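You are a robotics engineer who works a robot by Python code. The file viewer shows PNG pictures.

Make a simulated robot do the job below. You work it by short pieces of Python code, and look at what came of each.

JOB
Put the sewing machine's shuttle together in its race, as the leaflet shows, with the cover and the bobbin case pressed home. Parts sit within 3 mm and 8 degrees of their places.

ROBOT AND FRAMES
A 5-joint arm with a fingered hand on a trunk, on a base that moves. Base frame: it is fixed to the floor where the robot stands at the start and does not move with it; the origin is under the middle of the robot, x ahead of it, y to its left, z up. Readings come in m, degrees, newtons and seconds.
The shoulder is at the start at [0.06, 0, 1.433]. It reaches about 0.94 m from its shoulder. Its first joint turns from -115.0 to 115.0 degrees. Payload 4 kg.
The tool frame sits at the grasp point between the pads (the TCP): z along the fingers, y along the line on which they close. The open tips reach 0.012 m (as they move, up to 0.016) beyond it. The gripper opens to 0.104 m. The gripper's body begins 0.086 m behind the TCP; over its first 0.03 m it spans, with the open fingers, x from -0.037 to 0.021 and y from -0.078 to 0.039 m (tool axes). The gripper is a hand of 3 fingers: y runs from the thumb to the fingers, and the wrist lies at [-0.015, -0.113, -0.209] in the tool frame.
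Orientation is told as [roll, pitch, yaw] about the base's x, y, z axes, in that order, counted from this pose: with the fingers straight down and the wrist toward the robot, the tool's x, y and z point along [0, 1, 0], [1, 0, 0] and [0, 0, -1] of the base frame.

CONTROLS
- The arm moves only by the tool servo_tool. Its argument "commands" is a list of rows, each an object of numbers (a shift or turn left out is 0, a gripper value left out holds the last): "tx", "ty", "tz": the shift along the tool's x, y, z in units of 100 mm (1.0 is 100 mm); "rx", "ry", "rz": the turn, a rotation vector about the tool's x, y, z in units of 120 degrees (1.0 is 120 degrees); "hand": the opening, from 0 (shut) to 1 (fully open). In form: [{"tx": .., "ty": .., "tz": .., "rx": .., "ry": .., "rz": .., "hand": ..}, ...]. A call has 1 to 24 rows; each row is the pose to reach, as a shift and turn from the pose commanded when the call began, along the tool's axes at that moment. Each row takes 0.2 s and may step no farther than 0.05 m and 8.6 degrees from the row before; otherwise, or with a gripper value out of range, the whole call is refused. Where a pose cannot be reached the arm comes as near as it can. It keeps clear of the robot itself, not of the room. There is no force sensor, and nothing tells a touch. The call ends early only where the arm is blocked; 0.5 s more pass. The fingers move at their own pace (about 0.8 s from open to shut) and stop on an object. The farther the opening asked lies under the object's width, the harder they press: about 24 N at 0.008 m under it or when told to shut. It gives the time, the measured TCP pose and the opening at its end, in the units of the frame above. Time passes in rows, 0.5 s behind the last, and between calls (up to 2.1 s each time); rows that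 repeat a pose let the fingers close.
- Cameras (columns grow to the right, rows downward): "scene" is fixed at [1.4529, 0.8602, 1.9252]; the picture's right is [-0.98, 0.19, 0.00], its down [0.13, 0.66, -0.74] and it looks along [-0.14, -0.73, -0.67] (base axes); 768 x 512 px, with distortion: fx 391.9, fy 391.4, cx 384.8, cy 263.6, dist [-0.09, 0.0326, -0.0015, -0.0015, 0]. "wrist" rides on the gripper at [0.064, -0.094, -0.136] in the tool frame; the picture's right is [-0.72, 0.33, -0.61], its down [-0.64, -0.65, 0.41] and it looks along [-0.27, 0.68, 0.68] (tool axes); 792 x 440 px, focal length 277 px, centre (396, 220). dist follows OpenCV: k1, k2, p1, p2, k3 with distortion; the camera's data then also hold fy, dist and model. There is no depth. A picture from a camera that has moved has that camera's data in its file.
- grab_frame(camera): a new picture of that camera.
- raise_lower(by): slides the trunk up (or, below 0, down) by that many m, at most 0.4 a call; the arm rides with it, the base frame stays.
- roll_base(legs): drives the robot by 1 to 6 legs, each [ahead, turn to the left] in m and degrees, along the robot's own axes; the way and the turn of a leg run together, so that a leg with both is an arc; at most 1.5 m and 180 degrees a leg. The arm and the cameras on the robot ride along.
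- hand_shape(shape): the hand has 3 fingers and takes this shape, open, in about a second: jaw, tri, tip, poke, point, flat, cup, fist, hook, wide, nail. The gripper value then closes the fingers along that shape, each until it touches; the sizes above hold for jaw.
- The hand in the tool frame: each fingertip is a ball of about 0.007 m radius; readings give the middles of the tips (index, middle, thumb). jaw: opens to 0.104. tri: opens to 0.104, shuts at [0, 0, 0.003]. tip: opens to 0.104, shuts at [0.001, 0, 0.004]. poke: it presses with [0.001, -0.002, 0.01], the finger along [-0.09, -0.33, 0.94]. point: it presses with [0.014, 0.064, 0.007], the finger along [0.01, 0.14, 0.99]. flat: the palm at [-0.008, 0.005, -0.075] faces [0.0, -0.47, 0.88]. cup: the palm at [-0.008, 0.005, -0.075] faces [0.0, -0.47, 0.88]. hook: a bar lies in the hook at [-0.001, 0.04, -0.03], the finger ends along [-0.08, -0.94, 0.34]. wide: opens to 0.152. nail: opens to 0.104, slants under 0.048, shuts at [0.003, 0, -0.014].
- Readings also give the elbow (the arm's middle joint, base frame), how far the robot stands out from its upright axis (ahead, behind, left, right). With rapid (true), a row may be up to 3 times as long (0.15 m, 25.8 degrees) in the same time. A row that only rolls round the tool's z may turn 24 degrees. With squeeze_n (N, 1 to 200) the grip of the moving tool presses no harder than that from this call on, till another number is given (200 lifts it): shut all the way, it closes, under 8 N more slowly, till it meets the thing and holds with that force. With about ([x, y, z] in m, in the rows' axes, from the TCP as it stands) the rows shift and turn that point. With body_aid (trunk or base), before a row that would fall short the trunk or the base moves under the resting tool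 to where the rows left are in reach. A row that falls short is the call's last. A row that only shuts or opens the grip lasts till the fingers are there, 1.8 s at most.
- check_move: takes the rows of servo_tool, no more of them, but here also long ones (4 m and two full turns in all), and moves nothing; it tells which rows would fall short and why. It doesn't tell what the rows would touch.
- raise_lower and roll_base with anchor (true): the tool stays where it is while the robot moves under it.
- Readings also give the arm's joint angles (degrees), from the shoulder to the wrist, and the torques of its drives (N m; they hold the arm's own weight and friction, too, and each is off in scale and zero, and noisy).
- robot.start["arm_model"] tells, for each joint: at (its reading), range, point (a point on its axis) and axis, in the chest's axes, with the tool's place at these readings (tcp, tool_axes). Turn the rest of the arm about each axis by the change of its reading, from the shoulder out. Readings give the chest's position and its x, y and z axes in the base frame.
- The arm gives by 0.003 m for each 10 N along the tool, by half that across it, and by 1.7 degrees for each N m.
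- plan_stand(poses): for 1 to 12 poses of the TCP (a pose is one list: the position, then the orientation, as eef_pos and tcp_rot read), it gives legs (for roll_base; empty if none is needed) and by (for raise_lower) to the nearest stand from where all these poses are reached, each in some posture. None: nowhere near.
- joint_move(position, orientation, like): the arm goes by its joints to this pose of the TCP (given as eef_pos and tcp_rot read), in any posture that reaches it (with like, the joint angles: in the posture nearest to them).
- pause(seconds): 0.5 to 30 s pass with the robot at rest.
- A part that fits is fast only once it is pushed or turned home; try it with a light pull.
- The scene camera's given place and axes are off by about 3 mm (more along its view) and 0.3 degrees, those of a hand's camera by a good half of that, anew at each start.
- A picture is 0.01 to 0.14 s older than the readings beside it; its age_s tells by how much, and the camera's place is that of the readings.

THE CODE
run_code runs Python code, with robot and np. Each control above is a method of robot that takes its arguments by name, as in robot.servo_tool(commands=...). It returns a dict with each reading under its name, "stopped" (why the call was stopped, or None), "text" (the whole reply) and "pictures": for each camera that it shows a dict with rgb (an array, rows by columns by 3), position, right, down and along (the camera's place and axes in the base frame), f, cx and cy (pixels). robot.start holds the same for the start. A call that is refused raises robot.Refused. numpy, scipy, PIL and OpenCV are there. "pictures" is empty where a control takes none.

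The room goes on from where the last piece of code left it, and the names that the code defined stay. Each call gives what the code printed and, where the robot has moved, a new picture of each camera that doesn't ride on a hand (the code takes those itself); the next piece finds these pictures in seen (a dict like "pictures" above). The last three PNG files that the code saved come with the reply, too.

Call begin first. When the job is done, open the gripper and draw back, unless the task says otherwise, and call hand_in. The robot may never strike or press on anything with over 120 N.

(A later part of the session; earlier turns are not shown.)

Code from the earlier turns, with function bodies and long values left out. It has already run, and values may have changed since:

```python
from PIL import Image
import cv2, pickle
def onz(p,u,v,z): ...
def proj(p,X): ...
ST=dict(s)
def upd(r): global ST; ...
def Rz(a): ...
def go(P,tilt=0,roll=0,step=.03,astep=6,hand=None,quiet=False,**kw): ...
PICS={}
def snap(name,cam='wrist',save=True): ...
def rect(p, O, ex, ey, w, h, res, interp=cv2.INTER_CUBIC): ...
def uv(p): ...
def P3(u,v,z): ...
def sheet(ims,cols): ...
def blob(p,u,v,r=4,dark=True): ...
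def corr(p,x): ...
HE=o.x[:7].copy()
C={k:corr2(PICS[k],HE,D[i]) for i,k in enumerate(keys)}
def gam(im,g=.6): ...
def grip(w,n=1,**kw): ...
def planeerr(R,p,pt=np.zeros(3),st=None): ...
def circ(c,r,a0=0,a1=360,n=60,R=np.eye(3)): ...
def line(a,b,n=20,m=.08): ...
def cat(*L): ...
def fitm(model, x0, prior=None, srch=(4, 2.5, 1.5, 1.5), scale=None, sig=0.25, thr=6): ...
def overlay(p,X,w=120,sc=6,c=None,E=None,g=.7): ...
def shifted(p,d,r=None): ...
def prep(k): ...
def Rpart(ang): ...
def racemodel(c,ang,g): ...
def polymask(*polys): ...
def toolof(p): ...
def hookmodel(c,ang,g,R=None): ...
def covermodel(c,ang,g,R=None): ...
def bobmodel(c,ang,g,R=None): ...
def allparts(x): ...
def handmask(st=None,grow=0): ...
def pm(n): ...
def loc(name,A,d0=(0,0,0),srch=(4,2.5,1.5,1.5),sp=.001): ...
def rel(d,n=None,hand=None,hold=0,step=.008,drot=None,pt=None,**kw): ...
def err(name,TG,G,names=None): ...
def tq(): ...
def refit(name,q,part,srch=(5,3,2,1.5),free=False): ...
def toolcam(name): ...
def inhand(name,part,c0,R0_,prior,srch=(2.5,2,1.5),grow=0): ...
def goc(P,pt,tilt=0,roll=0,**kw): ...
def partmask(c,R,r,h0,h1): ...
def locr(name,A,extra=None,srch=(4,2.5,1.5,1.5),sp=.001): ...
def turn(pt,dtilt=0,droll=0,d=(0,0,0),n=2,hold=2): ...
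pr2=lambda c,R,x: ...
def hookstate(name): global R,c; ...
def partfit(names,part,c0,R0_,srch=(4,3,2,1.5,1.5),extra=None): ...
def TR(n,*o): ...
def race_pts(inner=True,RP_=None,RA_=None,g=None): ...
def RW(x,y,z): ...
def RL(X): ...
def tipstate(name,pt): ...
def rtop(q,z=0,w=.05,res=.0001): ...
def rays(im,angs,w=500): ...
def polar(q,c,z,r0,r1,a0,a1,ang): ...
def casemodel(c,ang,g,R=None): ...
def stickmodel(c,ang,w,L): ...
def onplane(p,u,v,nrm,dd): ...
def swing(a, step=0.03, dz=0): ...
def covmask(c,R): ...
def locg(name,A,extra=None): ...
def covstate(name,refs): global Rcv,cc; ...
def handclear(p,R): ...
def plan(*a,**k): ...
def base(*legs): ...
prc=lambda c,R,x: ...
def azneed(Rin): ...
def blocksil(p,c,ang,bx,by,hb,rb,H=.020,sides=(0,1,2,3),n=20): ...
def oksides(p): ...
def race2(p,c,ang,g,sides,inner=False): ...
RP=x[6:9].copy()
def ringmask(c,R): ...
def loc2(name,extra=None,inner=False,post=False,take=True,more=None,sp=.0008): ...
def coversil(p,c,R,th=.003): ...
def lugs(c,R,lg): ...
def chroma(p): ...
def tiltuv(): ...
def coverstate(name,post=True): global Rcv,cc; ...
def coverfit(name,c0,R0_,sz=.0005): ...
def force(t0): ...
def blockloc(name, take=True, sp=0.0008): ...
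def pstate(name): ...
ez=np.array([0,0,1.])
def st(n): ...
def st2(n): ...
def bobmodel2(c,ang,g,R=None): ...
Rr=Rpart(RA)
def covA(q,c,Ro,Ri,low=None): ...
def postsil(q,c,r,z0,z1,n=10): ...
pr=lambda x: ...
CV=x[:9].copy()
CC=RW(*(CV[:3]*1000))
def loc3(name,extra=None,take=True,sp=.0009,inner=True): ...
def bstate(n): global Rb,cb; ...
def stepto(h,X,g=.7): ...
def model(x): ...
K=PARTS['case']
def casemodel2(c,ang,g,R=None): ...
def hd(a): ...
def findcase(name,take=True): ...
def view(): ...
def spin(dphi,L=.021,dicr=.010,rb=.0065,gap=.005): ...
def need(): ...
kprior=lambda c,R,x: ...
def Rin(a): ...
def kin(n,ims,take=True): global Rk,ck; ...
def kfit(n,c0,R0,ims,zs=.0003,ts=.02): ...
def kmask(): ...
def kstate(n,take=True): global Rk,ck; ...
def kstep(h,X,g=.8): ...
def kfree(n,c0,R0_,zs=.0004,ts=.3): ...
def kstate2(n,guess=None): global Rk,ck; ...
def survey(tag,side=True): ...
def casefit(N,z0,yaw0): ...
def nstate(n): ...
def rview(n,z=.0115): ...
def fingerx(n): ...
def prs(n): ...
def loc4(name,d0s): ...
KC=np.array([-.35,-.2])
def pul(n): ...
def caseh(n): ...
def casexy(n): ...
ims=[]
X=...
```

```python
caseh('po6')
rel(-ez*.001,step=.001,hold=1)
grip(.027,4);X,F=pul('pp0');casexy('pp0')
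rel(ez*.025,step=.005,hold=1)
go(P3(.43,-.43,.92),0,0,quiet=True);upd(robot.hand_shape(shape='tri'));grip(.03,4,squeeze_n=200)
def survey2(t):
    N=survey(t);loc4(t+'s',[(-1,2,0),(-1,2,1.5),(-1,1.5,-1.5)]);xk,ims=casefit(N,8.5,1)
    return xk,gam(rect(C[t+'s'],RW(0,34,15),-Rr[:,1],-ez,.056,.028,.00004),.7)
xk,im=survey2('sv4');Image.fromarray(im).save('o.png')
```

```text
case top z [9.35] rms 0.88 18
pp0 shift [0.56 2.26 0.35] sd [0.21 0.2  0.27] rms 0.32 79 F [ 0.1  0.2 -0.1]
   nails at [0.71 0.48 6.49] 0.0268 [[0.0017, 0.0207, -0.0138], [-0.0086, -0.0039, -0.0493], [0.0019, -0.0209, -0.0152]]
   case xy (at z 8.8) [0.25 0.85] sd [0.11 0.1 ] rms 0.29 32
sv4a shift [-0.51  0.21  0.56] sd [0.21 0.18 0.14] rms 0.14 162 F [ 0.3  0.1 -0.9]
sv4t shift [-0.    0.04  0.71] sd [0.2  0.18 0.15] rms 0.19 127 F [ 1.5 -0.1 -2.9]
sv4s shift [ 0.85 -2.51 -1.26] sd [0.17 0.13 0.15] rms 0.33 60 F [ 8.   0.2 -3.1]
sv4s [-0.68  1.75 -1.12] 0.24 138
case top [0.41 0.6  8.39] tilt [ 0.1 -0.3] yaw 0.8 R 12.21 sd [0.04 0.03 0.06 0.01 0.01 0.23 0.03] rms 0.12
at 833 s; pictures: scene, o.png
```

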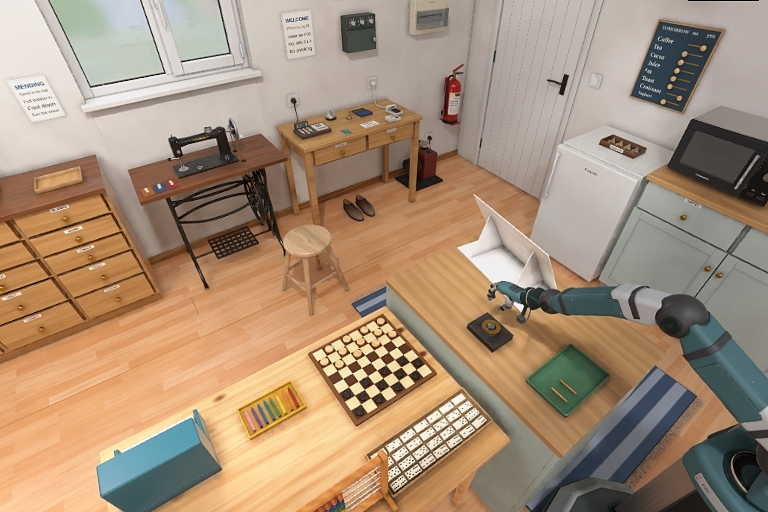

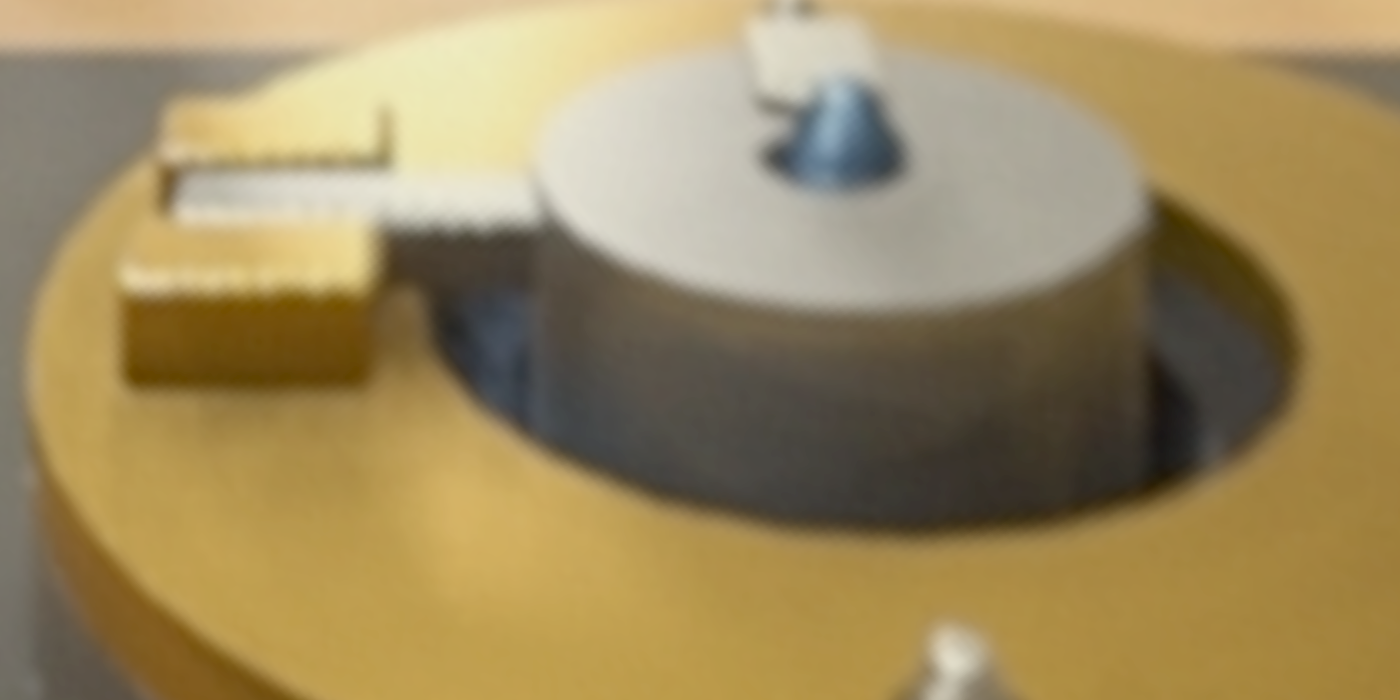

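```python
def loccover(name):
    q0=C[name];p=dict(q0);p.pop('hid',None);mk=handmask(p['st'])
    A=cat(circ(CC,CV[3],n=120,R=Rr),circ(CC,CV[4],120,240,30,Rr))
    x,sd,rms,n_,E=fitm(lambda x:[(shifted(p,x[:3],x[3:]),*A,mk)],np.zeros(6),prior=lambda x:np.r_[x[:3]/.001,x[3:]/.001],srch=(2.5,1.5,1.5),scale=.001)
    return shifted(p,x[:3],x[3:]),rms
out=[]
for n in ('side0','side1','sv1s','sv2s','sv3s','sv4s'):
    q,rms=loccover(n)
    b=blob(q,*proj(q,RW(-26.8,-.2,5.6))[0],3,False);o=np.array(q['position']);P=np.array(onz(q,*b,RP[2])).reshape(3)
    a=RL(o);c=RL(P);t=(-26.8-a[0])/(c[0]-a[0]);print(n,round(rms,2),'near pin tip',(a+t*(c-a)).round(2))
    out.append(gam(rect(q,RW(-26.8,6,9),-Rr[:,1],-ez,.012,.02,.00004),.7))
print()
for n in ('e1','cq0','br9','sv1a','sv2a','sv3a','sv4a','top1','sv1t','sv2t','sv3t','sv4t'):
    q,rms=loccover(n);r=[]
    for s in (-1,1):
        u=proj(q,RW(s*26.6-.2,-.2,5.5))[0]
        if u[1]<432: r.append(RL(np.array(onz(q,*blob(q,*u,3,False),RP[2]+.0055)).reshape(3))[:2].round(2))
    print(n,round(rms,2),r)
sheet(out,6).save('o.png')
```

```text
side0 0.17 near pin tip [-26.8   -0.01   5.15]
side1 0.19 near pin tip [-26.8   -0.01   5.05]
sv1s 0.19 near pin tip [-26.8    0.     4.93]
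sv2s 0.24 near pin tip [-26.8    0.01   5.03]
sv3s 0.17 near pin tip [-26.8   -0.12   5.01]
sv4s 0.18 near pin tip [-26.8    0.03   5.02]

e1 0.13 [array([-27.55,   0.51]), array([26.35,  0.41])]
cq0 0.11 [array([-27.23,   0.05]), array([26.43, -0.05])]
br9 0.14 [array([-27.24,   0.07]), array([26.52, -0.03])]
sv1a 0.1 [array([-27.26,   0.06]), array([26.49,  0.12])]
sv2a 0.13 [array([-27.28,   0.15]), array([26.49, -0.13])]
sv3a 0.14 [array([-27.28,   0.07]), array([26.34,  0.03])]
sv4a 0.11 [array([-27.16,   0.01]), array([26.5 , -0.05])]
top1 0.23 [array([26.52,  0.11])]
sv1t 0.14 [array([-27.31,   0.11]), array([26.54, -0.05])]
sv2t 0.11 [array([-27.29,   0.05]), array([26.42,  0.05])]
sv3t 0.13 [array([-27.26,   0.03]), array([26.44,  0.08])]
sv4t 0.15 [array([-27.28,   0.07]), array([26.47,  0.06])]
at 833 s; pictures: o.png
```

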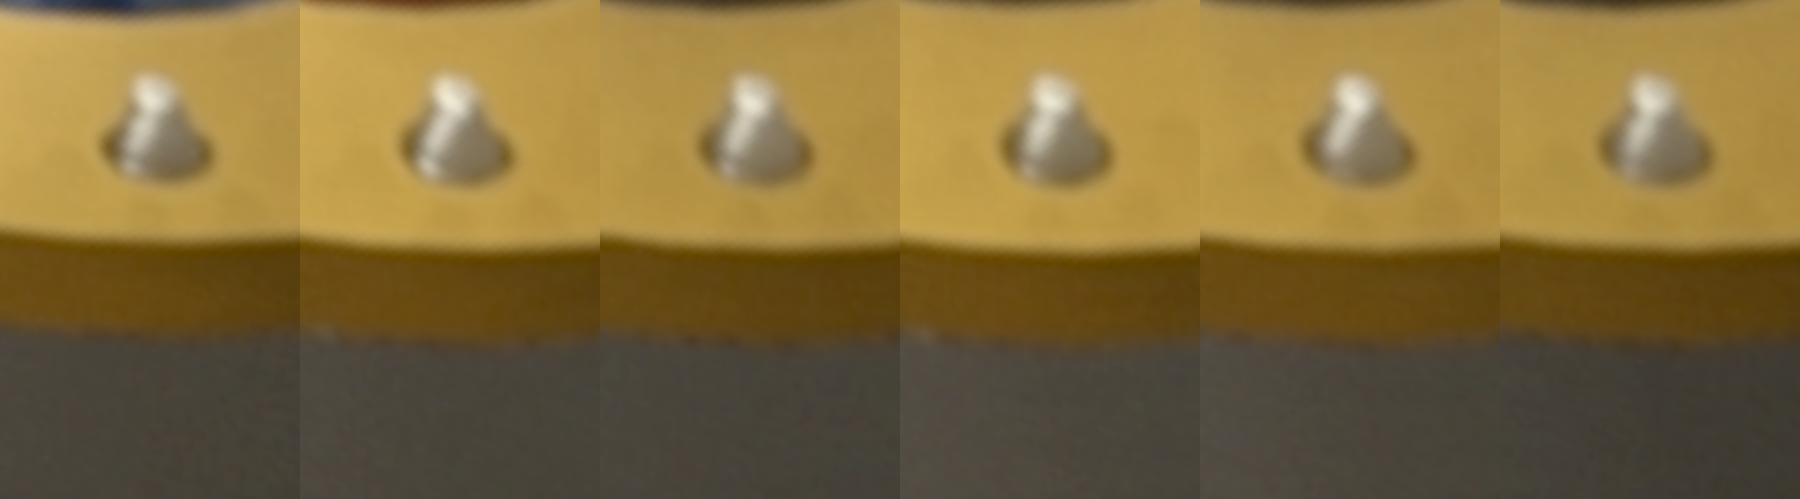

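```python
go(P3(.43,-.43,.92),0,0,quiet=True)
grip(.024,4,squeeze_n=200);print(ST['fingertips'],ST['opening'])
GP2=np.array([-.0002,.0003,.0138]);KC=np.array([-.1,-.2])
goc(RW(*KC,22),GP2,0,0,step=.015)
ims=[]
X,F=prs('cr0')
rel(RW(*KC,11)-X,step=.004,hold=1);t0=tq();X,F=prs('cr1')
rel(RW(*KC,5.5)-X,step=.002,hold=1);X,F=prs('cr2')
for k in range(10):
    d=np.r_[(KC-RL(X)[:2])*(.6 if F[2]<4 else .15),-1.6]/1000
    rel(Rr@d,step=.002,hold=2);X,F=prs('cr%d'%(3+k))
    if F[2]>21: break
rel(ez*.012,step=.003,hold=1);rel(ez*.018,step=.006)
sheet([ims[2],ims[-3],ims[-1]],3).save('o.png')
```

```text
[[0.0084, 0.0195, 0.0042], [-0.009, 0.0192, 0.004], [0.0005, -0.0189, 0.0029]] 0.023
t 836.8 pos [0.9308, 0.0931, 0.8939] rpy [0.0, -0.1, -64.1] open 0.0232 q [69.3, 59.8, 66.6, 16.5, -0.2] base [0.541, 0.7444, 4.9] chestz 1.1436 stop None
cr0 shift [-0.34 -0.39  1.72] sd [0.24 0.21 0.26] rms 0.25 108 F [ 0.1  0.2 -0. ]
   pads at [-1.5  -1.37 22.95] [[0.0084, 0.0195, 0.0042], [-0.009, 0.0192, 0.004], [0.0005, -0.0189, 0.0029]]
cr1 shift [-1.2   1.83  1.84] sd [0.23 0.2  0.26] rms 0.23 97 F [0. 0. 0.]
   pads at [-0.72  0.32 11.83] [[0.0084, 0.0195, 0.0042], [-0.009, 0.0192, 0.004], [0.0005, -0.0189, 0.0029]]
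cr2 shift [0.06 1.05 1.1 ] sd [0.22 0.19 0.27] rms 0.22 91 F [ 0.3  0.3 -0.5]
   pads at [0.09 1.14 5.71] [[0.0084, 0.0195, 0.0042], [-0.009, 0.0192, 0.004], [0.0005, -0.0189, 0.0029]]
cr3 shift [0.26 1.95 0.43] sd [0.22 0.2  0.27] rms 0.3 90 F [0.4 0.4 1.1]
   pads at [-0.89  0.42  4.37] [[0.008, 0.0191, 0.0035], [-0.009, 0.0192, 0.004], [0.0005, -0.0189, 0.0029]]
cr4 shift [-0.57  1.6   1.33] sd [0.22 0.19 0.26] rms 0.25 90 F [-0.9  0.6  3.8]
   pads at [-0.11 -0.18  4.19] [[0.0083, 0.0185, 0.0033], [-0.009, 0.0192, 0.004], [0.0005, -0.0189, 0.0029]]
cr5 shift [-0.32  2.06  1.08] sd [0.22 0.19 0.26] rms 0.25 92 F [-1.8 -0.2  6.9]
   pads at [ 0.07 -0.13  4.55] [[0.0083, 0.0185, 0.0033], [-0.009, 0.0192, 0.004], [-0.0003, -0.0196, 0.0035]]
cr6 shift [-0.32  2.1   1.27] sd [0.22 0.19 0.27] rms 0.26 91 F [-3.3 -0.2  9.2]
   pads at [-0.04  0.11  4.13] [[0.0083, 0.0185, 0.0033], [-0.009, 0.0192, 0.004], [0.0, -0.0202, 0.0023]]
cr7 shift [-0.33  2.1   1.37] sd [0.22 0.19 0.27] rms 0.23 91 F [-4.9 -0.4 13.1]
   pads at [-0.14  0.36  4.16] [[0.0083, 0.0185, 0.0033], [-0.009, 0.0192, 0.004], [0.0, -0.0202, 0.0023]]
cr8 shift [-0.78  2.06  1.31] sd [0.22 0.19 0.26] rms 0.24 91 F [-7.9 -0.4 20. ]
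   pads at [-0.52 -0.02  4.06] [[0.0083, 0.0185, 0.0033], [-0.009, 0.0192, 0.004], [0.0, -0.0202, 0.0023]]
cr9 shift [0.17 0.94 0.91] sd [0.22 0.19 0.27] rms 0.29 91 F [-7.9 -0.1 22.1]
   pads at [0.03 0.18 3.92] [[0.0079, 0.0181, 0.0041], [-0.009, 0.0192, 0.004], [0.0002, -0.0213, 0.0035]]
at 848 s; pictures: scene, o.png
```

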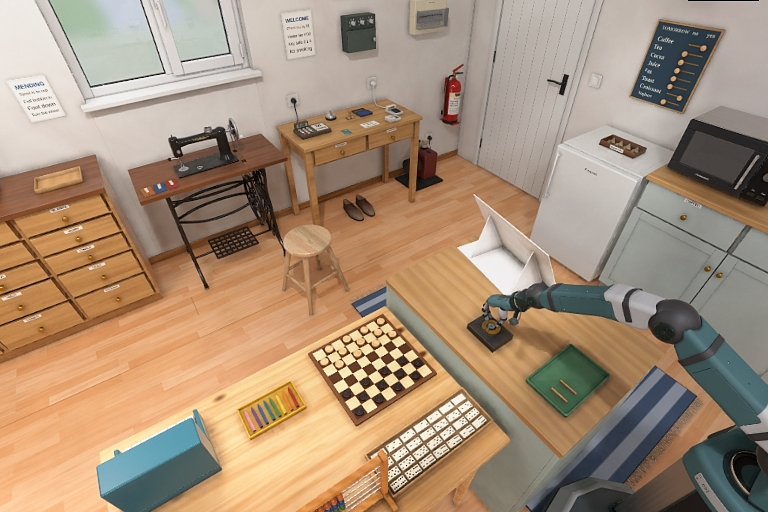

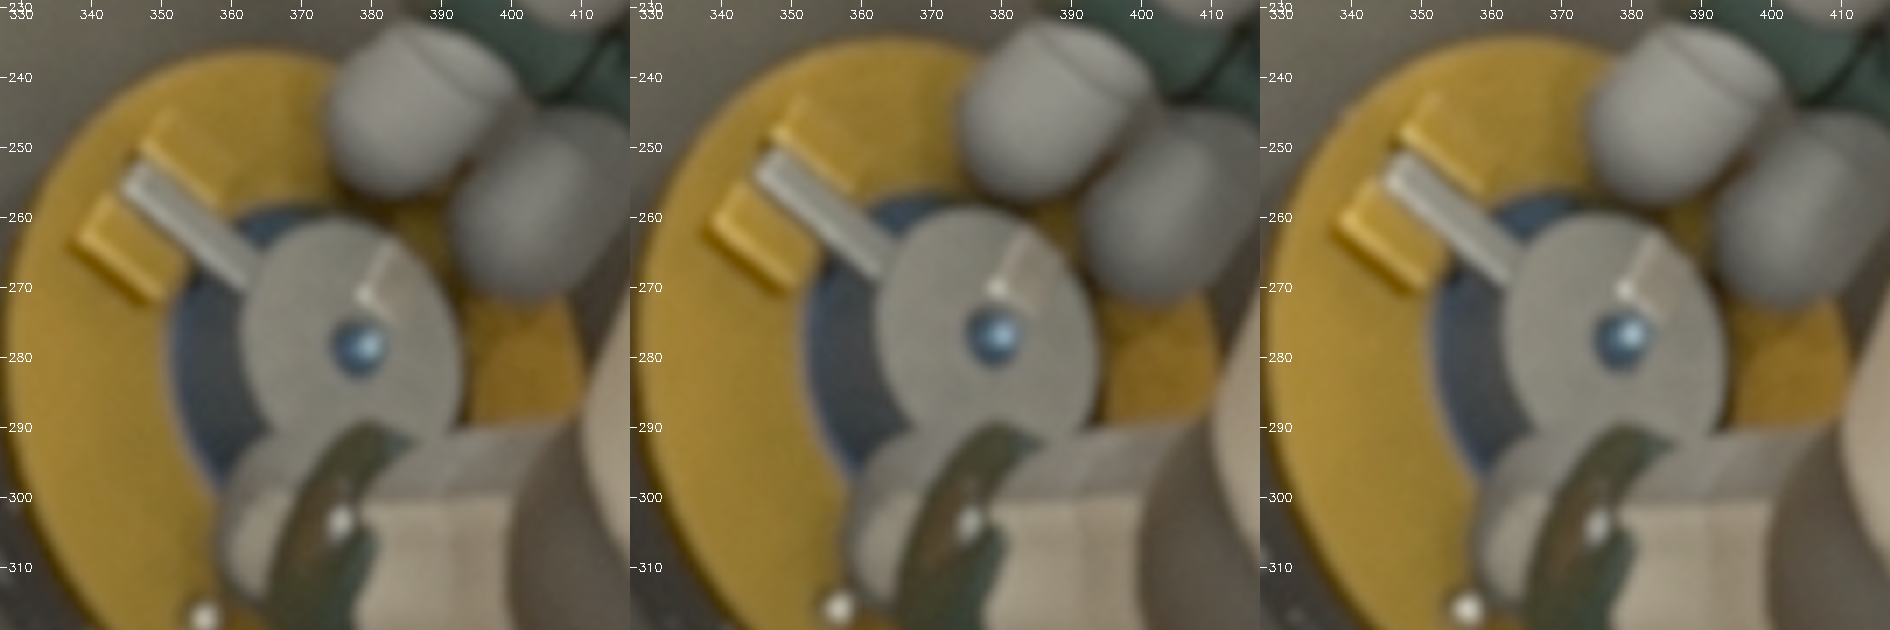

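```python
grip(.012,3);grip(.002,4);print(ST['fingertips'],ST['opening'])
f=np.array(ST['fingertips']);A=np.c_[2*f[:,:2],np.ones(3)];s=np.linalg.solve(A,(f[:,:2]**2).sum(1));print(s[:2],np.sqrt(s[2]+s[:2]@s[:2]))
GP2=np.r_[-.0002,.0016,.0138];KC=np.array([0,.1])
ims=[]
X,F=prs('kr0')
rel(RW(*KC,16)-X,step=.004,hold=1);t0=tq();X,F=prs('kr1')
rel(RW(*KC,11)-X,step=.002,hold=1);X,F=prs('kr2');casexy('kr2')
for k in range(12):
    d=np.r_[(KC-RL(X)[:2])*(.6 if F[2]<3 else .15),-1.5]/1000
    rel(Rr@d,step=.002,hold=3);X,F=prs('kr%d'%(3+k));casexy('kr%d'%(3+k))
    if F[2]>22: break
sheet([ims[2],ims[-3],ims[-1]],3).save('o.png')
```

```text
[[0.0077, 0.005, 0.0048], [-0.0073, 0.0011, 0.0028], [0.0014, -0.001, 0.0019]] 0.0003
[-0.0011  0.0079] 0.00922197915690102
kr0 shift [-0.81  1.15  1.18] sd [0.24 0.2  0.25] rms 0.22 111 F [ 0.9 -0.  -1. ]
   pads at [ 1.37 -0.23 23.49] [[0.0077, 0.005, 0.0048], [-0.0073, 0.0011, 0.0028], [0.0014, -0.001, 0.0019]]
kr1 shift [-0.03  0.57  1.94] sd [0.23 0.2  0.24] rms 0.22 109 F [0. 0. 0.]
   pads at [-0.18 -0.48 16.54] [[0.0054, 0.007, 0.0054], [-0.011, -0.0033, 0.0004], [0.0003, 0.004, -0.0003]]
kr2 shift [0.11 3.04 0.72] sd [0.23 0.19 0.25] rms 0.18 100 F [-0.1 -0.1 -0.2]
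   pads at [ 0.21  0.5  10.15] [[0.0087, 0.0038, 0.0043], [-0.0101, -0.0065, -0.0011], [0.0, 0.0068, -0.0012]]
   case xy (at z 8.8) [-0.22  0.82] sd [0.15 0.18] rms 0.28 25
kr3 shift [-0.09  2.04  0.99] sd [0.23 0.19 0.26] rms 0.23 100 F [-0.7 -0.1  0.9]
   pads at [-1.03  0.18  9.04] [[0.0086, 0.0033, 0.0037], [-0.0101, -0.0067, -0.0021], [0.0, 0.0068, -0.0012]]
   case xy (at z 8.8) [-0.18  0.99] sd [0.15 0.19] rms 0.21 24
kr4 shift [-0.64  1.59  0.87] sd [0.23 0.19 0.25] rms 0.22 99 F [-1.2  0.1  3.8]
   pads at [0.38 1.02 8.66] [[0.009, 0.0012, 0.0018], [-0.0101, -0.0067, -0.0021], [-0.0004, 0.009, -0.0022]]
   case xy (at z 8.8) [-0.11  0.23] sd [0.17 0.21] rms 0.43 22
kr5 shift [-0.33  1.61  1.44] sd [0.22 0.19 0.24] rms 0.21 100 F [-1.9  0.8  5.6]
   pads at [0.24 0.01 8.31] [[0.0082, 0.0012, 0.0031], [-0.0101, -0.0067, -0.0021], [-0.0004, 0.0101, -0.0019]]
   case xy (at z 8.8) [-0.01  0.35] sd [0.15 0.19] rms 0.22 24
kr6 shift [-0.2   1.15  1.59] sd [0.22 0.19 0.25] rms 0.22 100 F [-2.6  1.4  7.5]
   pads at [0.06 0.53 7.8 ] [[0.0082, -0.001, 0.002], [-0.0101, -0.0067, -0.0021], [-0.0008, 0.0101, -0.0019]]
   case xy (at z 8.8) [0.01 0.68] sd [0.17 0.2 ] rms 0.45 16
kr7 shift [-0.41  1.75  1.81] sd [0.22 0.18 0.25] rms 0.16 100 F [-2.1 -0.9  8.9]
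   pads at [ 0.66 -0.23  7.01] [[0.0078, -0.0016, 0.0008], [-0.0101, -0.0067, -0.0021], [-0.0003, 0.0117, -0.0035]]
   case xy (at z 8.8) [-0.03  0.58] sd [0.15 0.18] rms 0.26 17
kr8 shift [-0.3   0.43  1.65] sd [0.22 0.19 0.27] rms 0.22 99 F [-3.5  2.  13.7]
   pads at [0.34 1.36 6.92] [[0.0077, -0.0023, 0.0022], [-0.0101, -0.0067, -0.0021], [-0.0009, 0.0123, -0.0027]]
   case xy (at z 8.8) [-0.18  0.61] sd [0.18 0.19] rms 0.37 13
kr9 shift [1.98 2.01 1.13] sd [0.22 0.19 0.26] rms 0.21 99 F [-4.3  2.3 15.9]
   pads at [0.26 1.25 7.07] [[0.0077, -0.0023, 0.0022], [-0.0101, -0.0067, -0.0021], [-0.0008, 0.0121, -0.004]]
   case xy (at z 8.8) [-0.14  0.64] sd [0.18 0.19] rms 0.53 13
kr10 shift [0.19 1.69 0.43] sd [0.22 0.18 0.23] rms 0.17 100 F [-3.4 -0.9 18.7]
   pads at [ 1.89 -0.57  6.52] [[0.0083, -0.0027, 0.0009], [-0.0101, -0.0067, -0.0021], [-0.0004, 0.0136, -0.0038]]
   case xy (at z 8.8) [-0.02  0.76] sd [0.15 0.18] rms 0.22 17
kr11 shift [-0.39  2.36  0.93] sd [0.22 0.19 0.24] rms 0.2 100 F [-7.3 -1.8 22.4]
   pads at [ 0.8  -0.79  6.75] [[0.0083, -0.0027, 0.0009], [-0.0098, -0.0082, -0.0022], [0.0023, 0.0136, -0.0035]]
   case xy (at z 8.8) [-0.16  0.58] sd [0.17 0.2 ] rms 0.45 15
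at 875 s; pictures: scene, o.png
```

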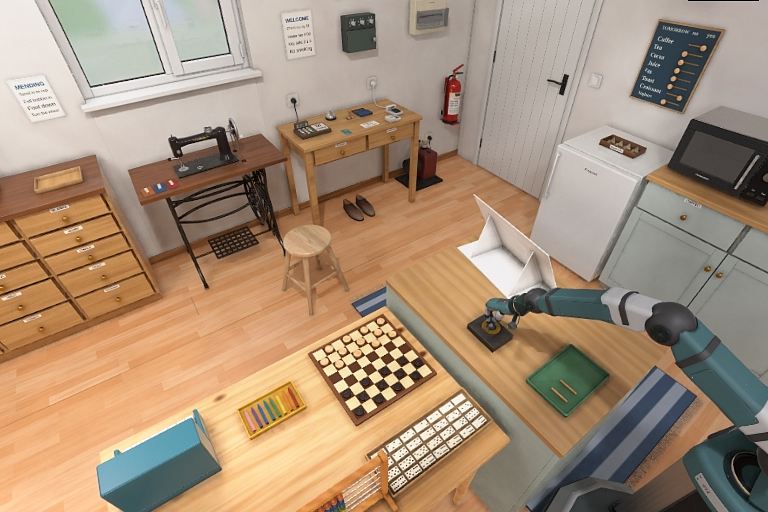

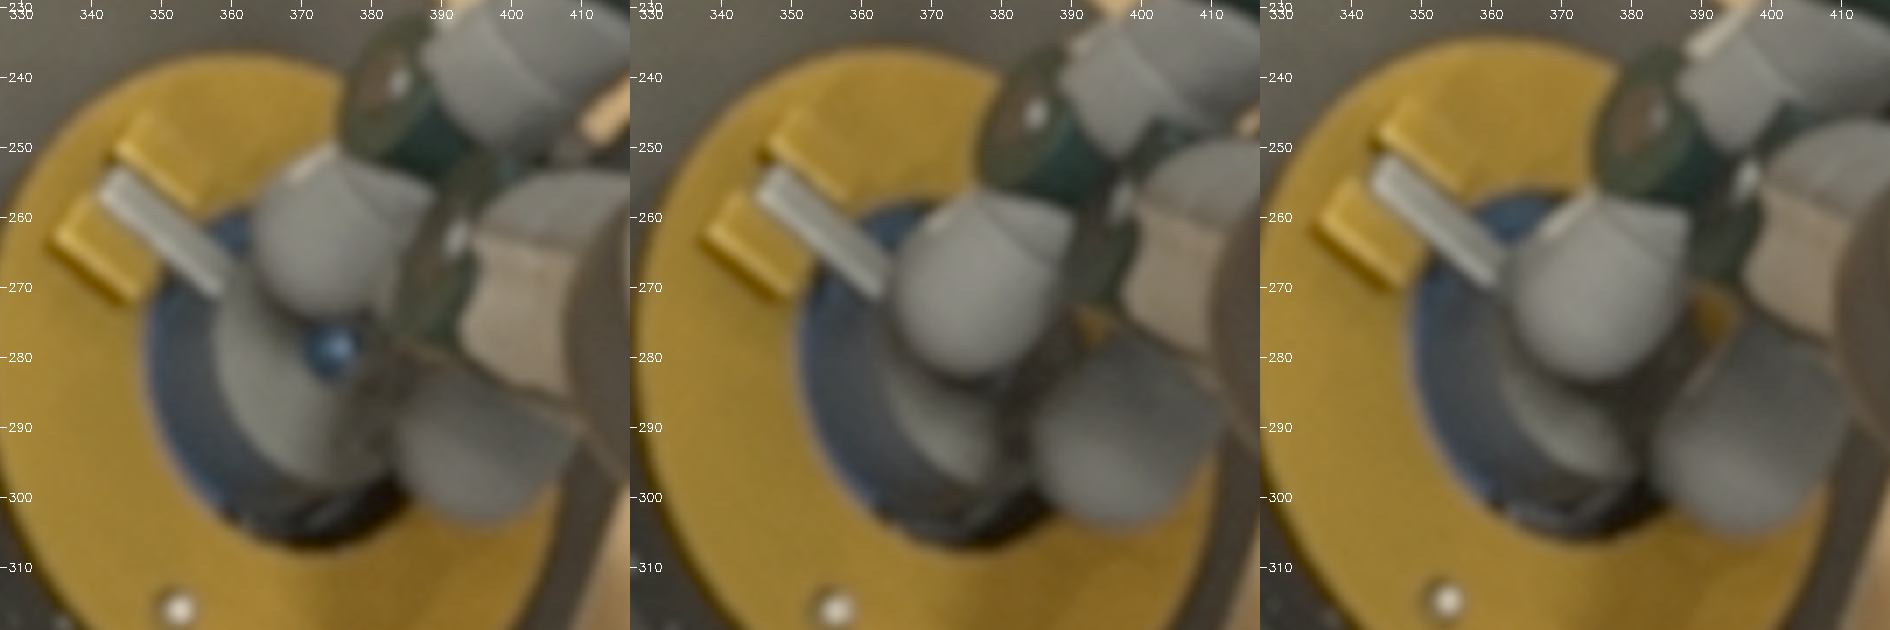

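```python
rel(ez*.016,step=.003,hold=1);rel(ez*.03,step=.008)
grip(.03,6);print(ST['fingertips'],ST['opening'])
xk,im=survey2('sv5');Image.fromarray(im).save('o.png')
```

```text
[[0.0069, 0.0014, -0.0024], [-0.0096, -0.0017, -0.0077], [0.0007, 0.0121, -0.0079]] 0.0129
sv5a shift [-0.2   1.08  1.  ] sd [0.21 0.18 0.14] rms 0.17 161 F [-0.3  0.6  0.3]
sv5t shift [-0.9  -0.04  1.42] sd [0.2  0.18 0.15] rms 0.22 126 F [ 2.6  0.1 -3.6]
sv5s shift [-1.2   1.41 -0.46] sd [0.13 0.08 0.12] rms 0.16 121 F [10.6 -0.4 -3.9]
sv5s [-1.24  1.42 -0.46] 0.16 138
case top [-0.35 -0.19  8.79] tilt [-0.  -0.2] yaw 0.4 R 12.21 sd [0.04 0.03 0.06 0.   0.01 0.19 0.03] rms 0.11
at 895 s; pictures: scene, o.png
```

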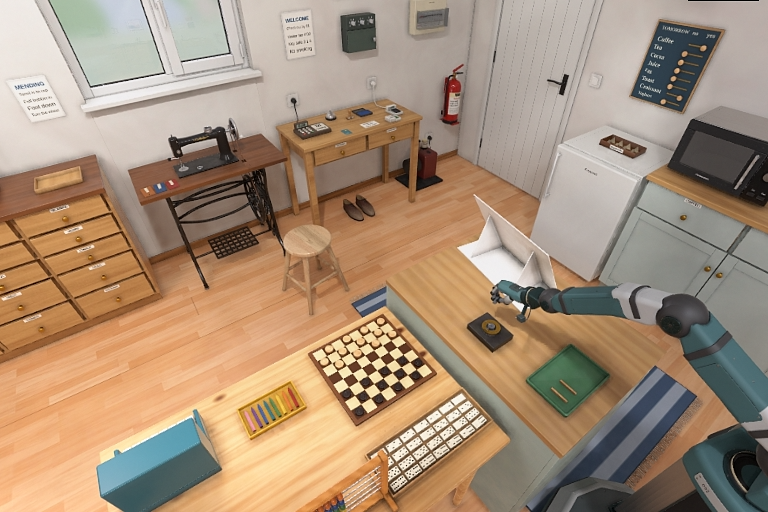

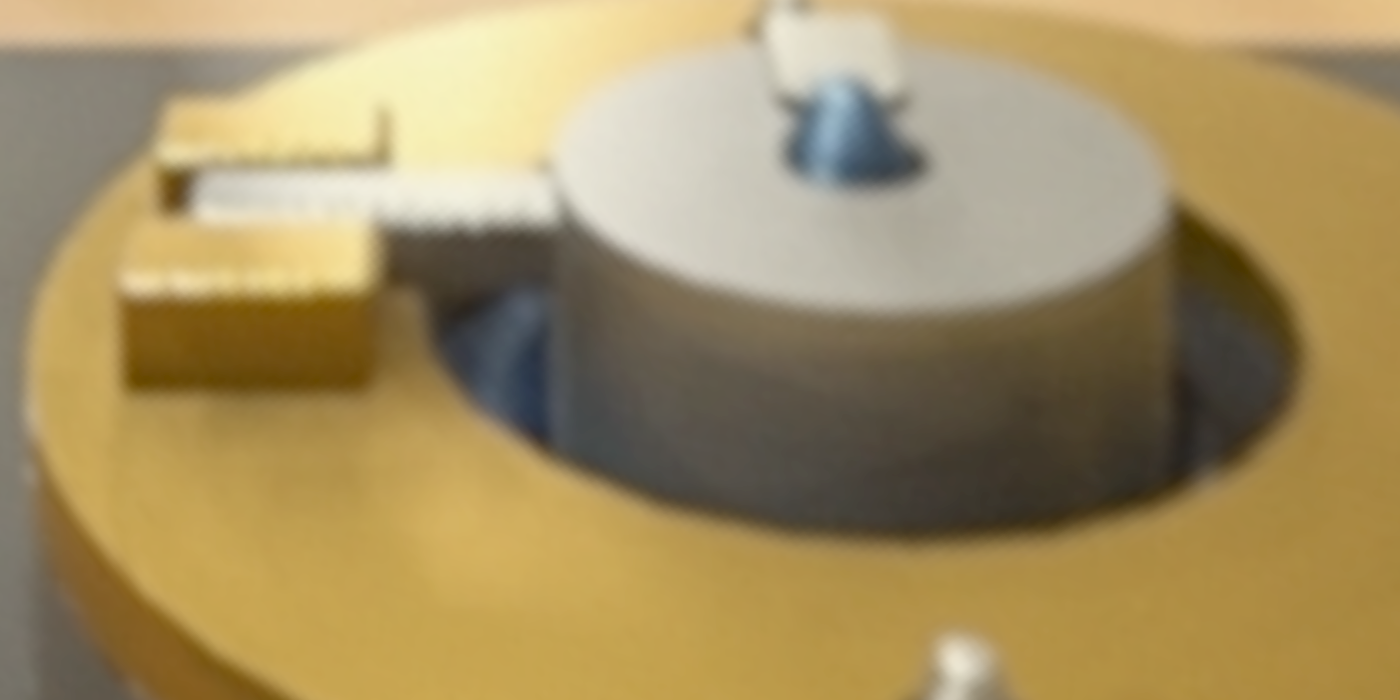

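```python
go(P3(.42,-.38,.96),0,0)
upd(robot.hand_shape(shape='jaw'));print(ST['opening'],ST['fingertips'])
grip(.104,5);print(ST['opening'],ST['fingertips'])
out=[]
for n in ('top1','sv5t'):
    im=gam(rtop(C[n],-.0003,.05,.00006),.6).copy();c=im.shape[0]//2
    for a in (-8,0,8,172,180,188):
        e=np.array([np.cos(np.radians(a)),-np.sin(np.radians(a))]);cv2.line(im,tuple((c+e*290).astype(int)),tuple((c+e*340).astype(int)),(255,0,0))
    out.append(im)
sheet(out,2).save('o.png')
print([(k,round(p['st']['time']),np.round(uv(np.array(p['st']['eef_pos'])),3).tolist(),p['st']['eef_pos'][2]) for k,p in PICS.items() if 'st' in p and p['st'].get('time',0)<260])
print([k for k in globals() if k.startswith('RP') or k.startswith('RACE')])
```

```text
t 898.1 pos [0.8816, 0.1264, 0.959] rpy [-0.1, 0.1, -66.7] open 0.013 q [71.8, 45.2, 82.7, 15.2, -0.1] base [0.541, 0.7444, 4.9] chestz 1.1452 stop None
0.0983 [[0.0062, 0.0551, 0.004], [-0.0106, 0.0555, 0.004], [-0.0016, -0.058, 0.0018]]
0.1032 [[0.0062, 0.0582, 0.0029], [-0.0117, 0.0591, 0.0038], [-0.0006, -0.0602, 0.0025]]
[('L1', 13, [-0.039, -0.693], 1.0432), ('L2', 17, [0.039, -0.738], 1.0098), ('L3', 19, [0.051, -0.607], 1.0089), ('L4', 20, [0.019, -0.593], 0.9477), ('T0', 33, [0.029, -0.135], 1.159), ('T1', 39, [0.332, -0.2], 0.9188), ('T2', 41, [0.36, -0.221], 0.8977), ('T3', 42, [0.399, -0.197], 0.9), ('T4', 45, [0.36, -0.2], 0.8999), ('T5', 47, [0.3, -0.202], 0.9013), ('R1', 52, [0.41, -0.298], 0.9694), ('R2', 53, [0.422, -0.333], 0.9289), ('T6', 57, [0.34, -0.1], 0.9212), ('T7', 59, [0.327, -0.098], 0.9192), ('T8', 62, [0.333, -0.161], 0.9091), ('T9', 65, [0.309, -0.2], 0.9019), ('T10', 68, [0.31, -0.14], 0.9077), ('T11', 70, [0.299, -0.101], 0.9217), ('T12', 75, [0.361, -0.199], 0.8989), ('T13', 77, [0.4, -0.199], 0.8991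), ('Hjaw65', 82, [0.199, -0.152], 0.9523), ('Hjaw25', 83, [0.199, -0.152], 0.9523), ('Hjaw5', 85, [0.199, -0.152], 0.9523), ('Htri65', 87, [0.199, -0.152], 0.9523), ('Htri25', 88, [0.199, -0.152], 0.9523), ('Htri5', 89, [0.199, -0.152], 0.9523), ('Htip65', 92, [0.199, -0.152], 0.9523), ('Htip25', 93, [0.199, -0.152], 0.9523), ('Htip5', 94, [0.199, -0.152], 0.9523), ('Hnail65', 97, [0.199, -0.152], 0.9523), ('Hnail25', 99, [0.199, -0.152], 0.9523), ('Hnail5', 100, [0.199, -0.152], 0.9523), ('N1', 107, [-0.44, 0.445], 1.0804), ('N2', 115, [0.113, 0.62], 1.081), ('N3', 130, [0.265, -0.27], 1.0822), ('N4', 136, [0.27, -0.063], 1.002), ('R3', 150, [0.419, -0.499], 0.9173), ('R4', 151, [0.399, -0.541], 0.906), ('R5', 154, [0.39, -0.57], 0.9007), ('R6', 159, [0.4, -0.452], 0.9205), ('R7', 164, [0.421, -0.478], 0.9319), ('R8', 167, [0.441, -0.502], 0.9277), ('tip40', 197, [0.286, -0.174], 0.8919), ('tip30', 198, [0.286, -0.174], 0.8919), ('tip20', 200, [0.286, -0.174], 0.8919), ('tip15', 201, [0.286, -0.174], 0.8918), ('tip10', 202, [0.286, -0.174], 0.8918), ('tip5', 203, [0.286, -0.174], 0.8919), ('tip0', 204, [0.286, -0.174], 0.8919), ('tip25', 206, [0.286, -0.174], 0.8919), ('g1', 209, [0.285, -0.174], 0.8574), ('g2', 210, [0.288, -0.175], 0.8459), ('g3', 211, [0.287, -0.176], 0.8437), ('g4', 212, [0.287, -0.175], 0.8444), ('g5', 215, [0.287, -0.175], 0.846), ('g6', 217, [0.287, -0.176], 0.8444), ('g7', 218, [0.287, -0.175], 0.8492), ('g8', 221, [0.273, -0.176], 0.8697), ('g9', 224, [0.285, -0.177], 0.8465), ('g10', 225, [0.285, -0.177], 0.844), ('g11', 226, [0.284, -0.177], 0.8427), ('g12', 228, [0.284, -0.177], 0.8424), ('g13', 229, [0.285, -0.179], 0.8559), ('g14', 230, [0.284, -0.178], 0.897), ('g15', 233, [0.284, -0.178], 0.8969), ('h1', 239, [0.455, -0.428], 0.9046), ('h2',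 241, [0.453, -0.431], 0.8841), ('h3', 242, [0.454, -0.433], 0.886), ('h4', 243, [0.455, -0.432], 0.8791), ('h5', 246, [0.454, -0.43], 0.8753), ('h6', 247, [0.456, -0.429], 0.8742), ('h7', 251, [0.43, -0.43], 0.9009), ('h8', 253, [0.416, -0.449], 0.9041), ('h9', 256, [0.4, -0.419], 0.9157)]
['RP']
at 900 s; pictures: scene, o.png
```

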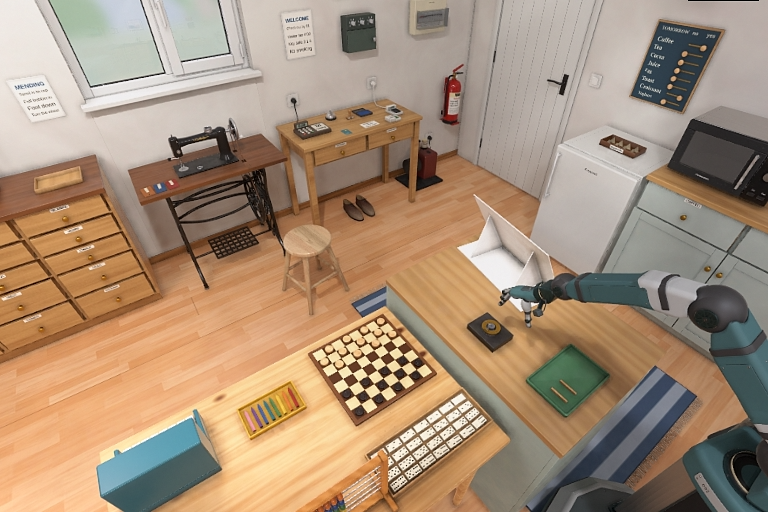

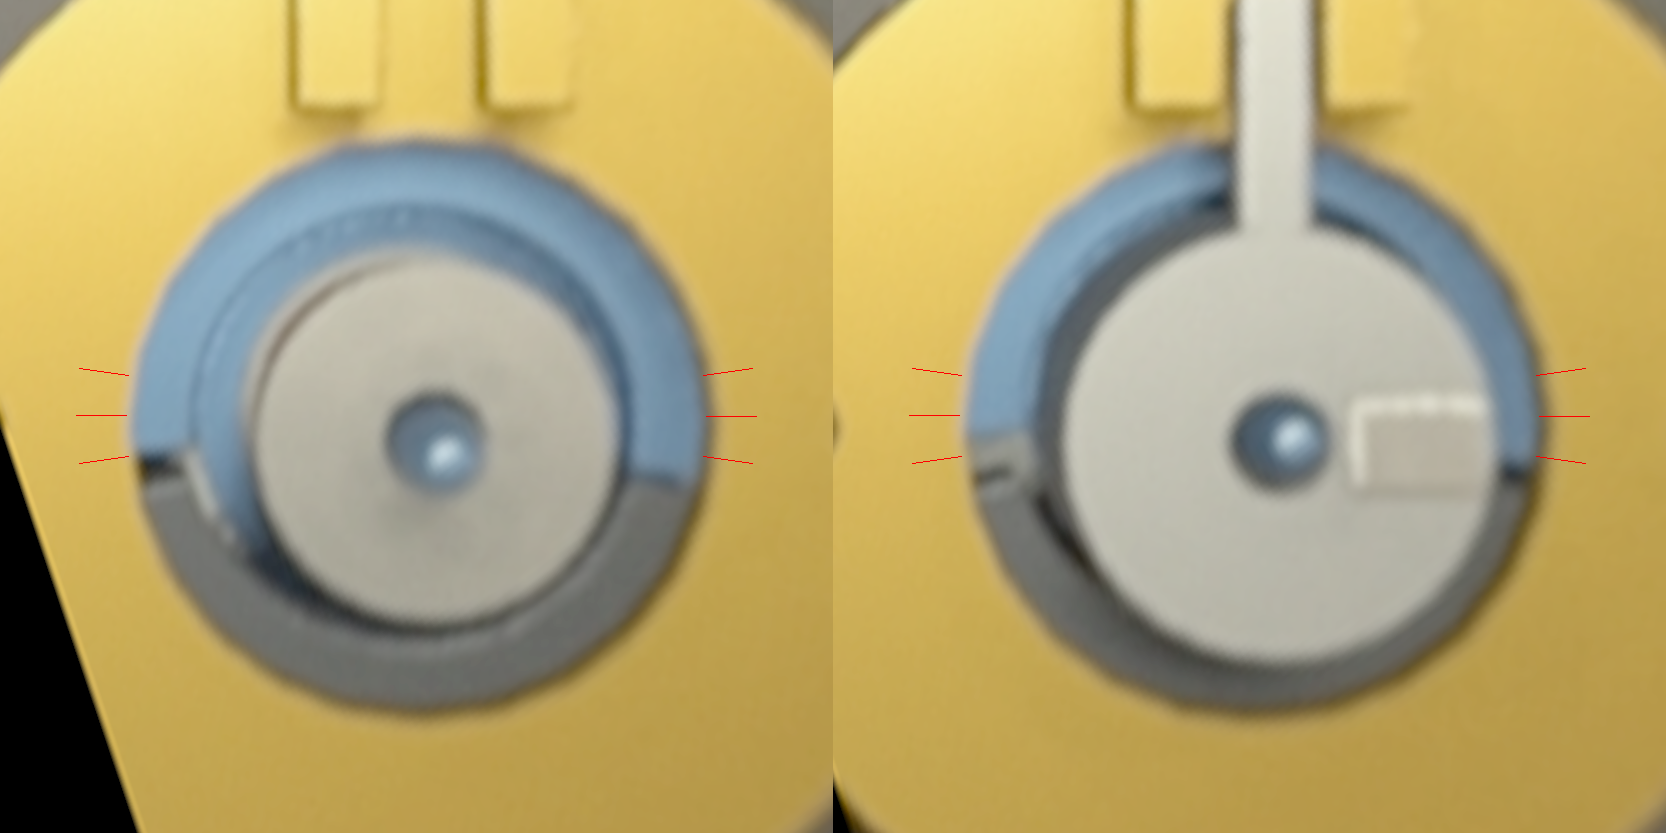

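```python
go(P3(.42,-.30,.98),0,0,quiet=True)
snap('fin0',save=False)
go(P3(.42,-.17,1.03),0,0)
snap('fin1',save=False)
upd(robot.pause(seconds=3))
ims=[]
for n in ('R3','R4','R5','R6'):
    q=corr(PICS[n],HE);im=PICS[n]['rgb'].copy()
    for a,b in proj(q,circ(RP,.0324,n=24)[0]): cv2.circle(im,(int(a),int(b)),2,(255,0,0),-1)
    cv2.putText(im,n,(10,25),0,.8,(255,255,0),2);ims.append(im)
sheet(ims,2).save('f.png')
sheet([PICS['fin0']['rgb'],PICS['fin1']['rgb']],2).save('o.png')
```

```text
t 902.8 pos [0.7966, 0.3165, 1.0291] rpy [0.0, -0.3, -67.3] open 0.1032 q [72.2, 9.1, 128.0, 5.6, 0.0] base [0.541, 0.7444, 4.9] chestz 1.1452 stop None
at 906 s; pictures: scene, f.png, o.png
```

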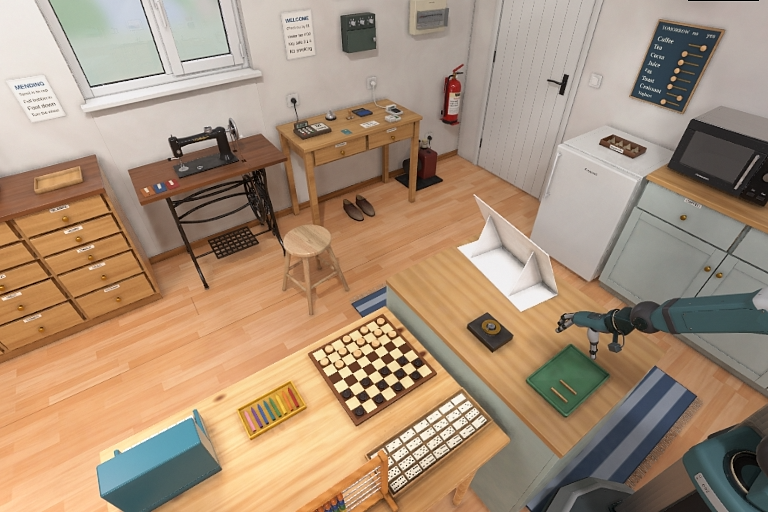

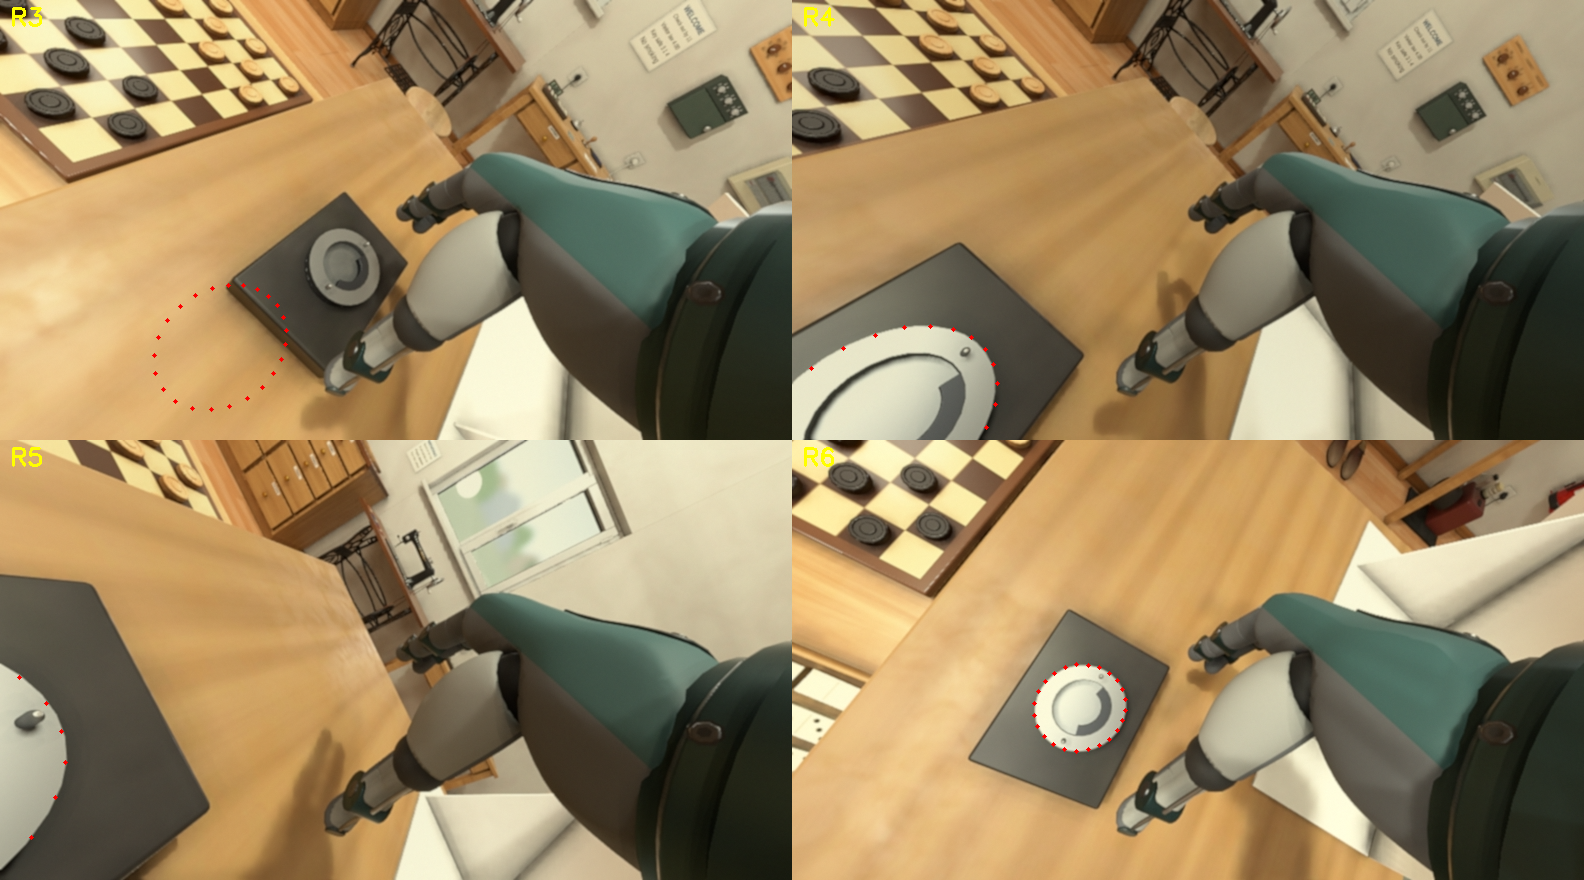

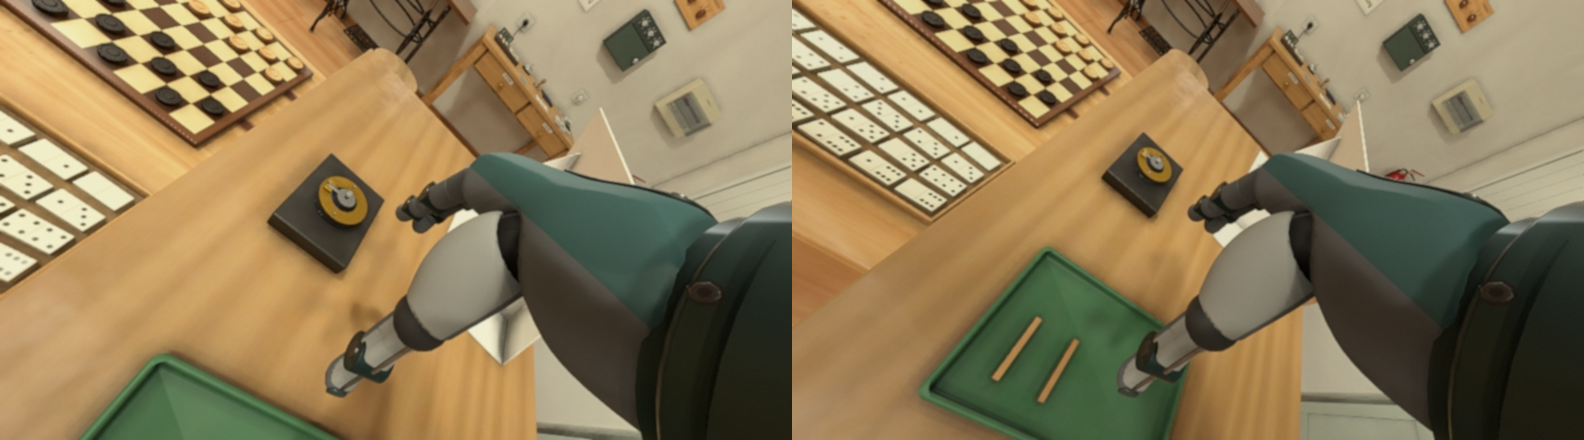

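Request:
hand_in()

```text
Handed in.
```

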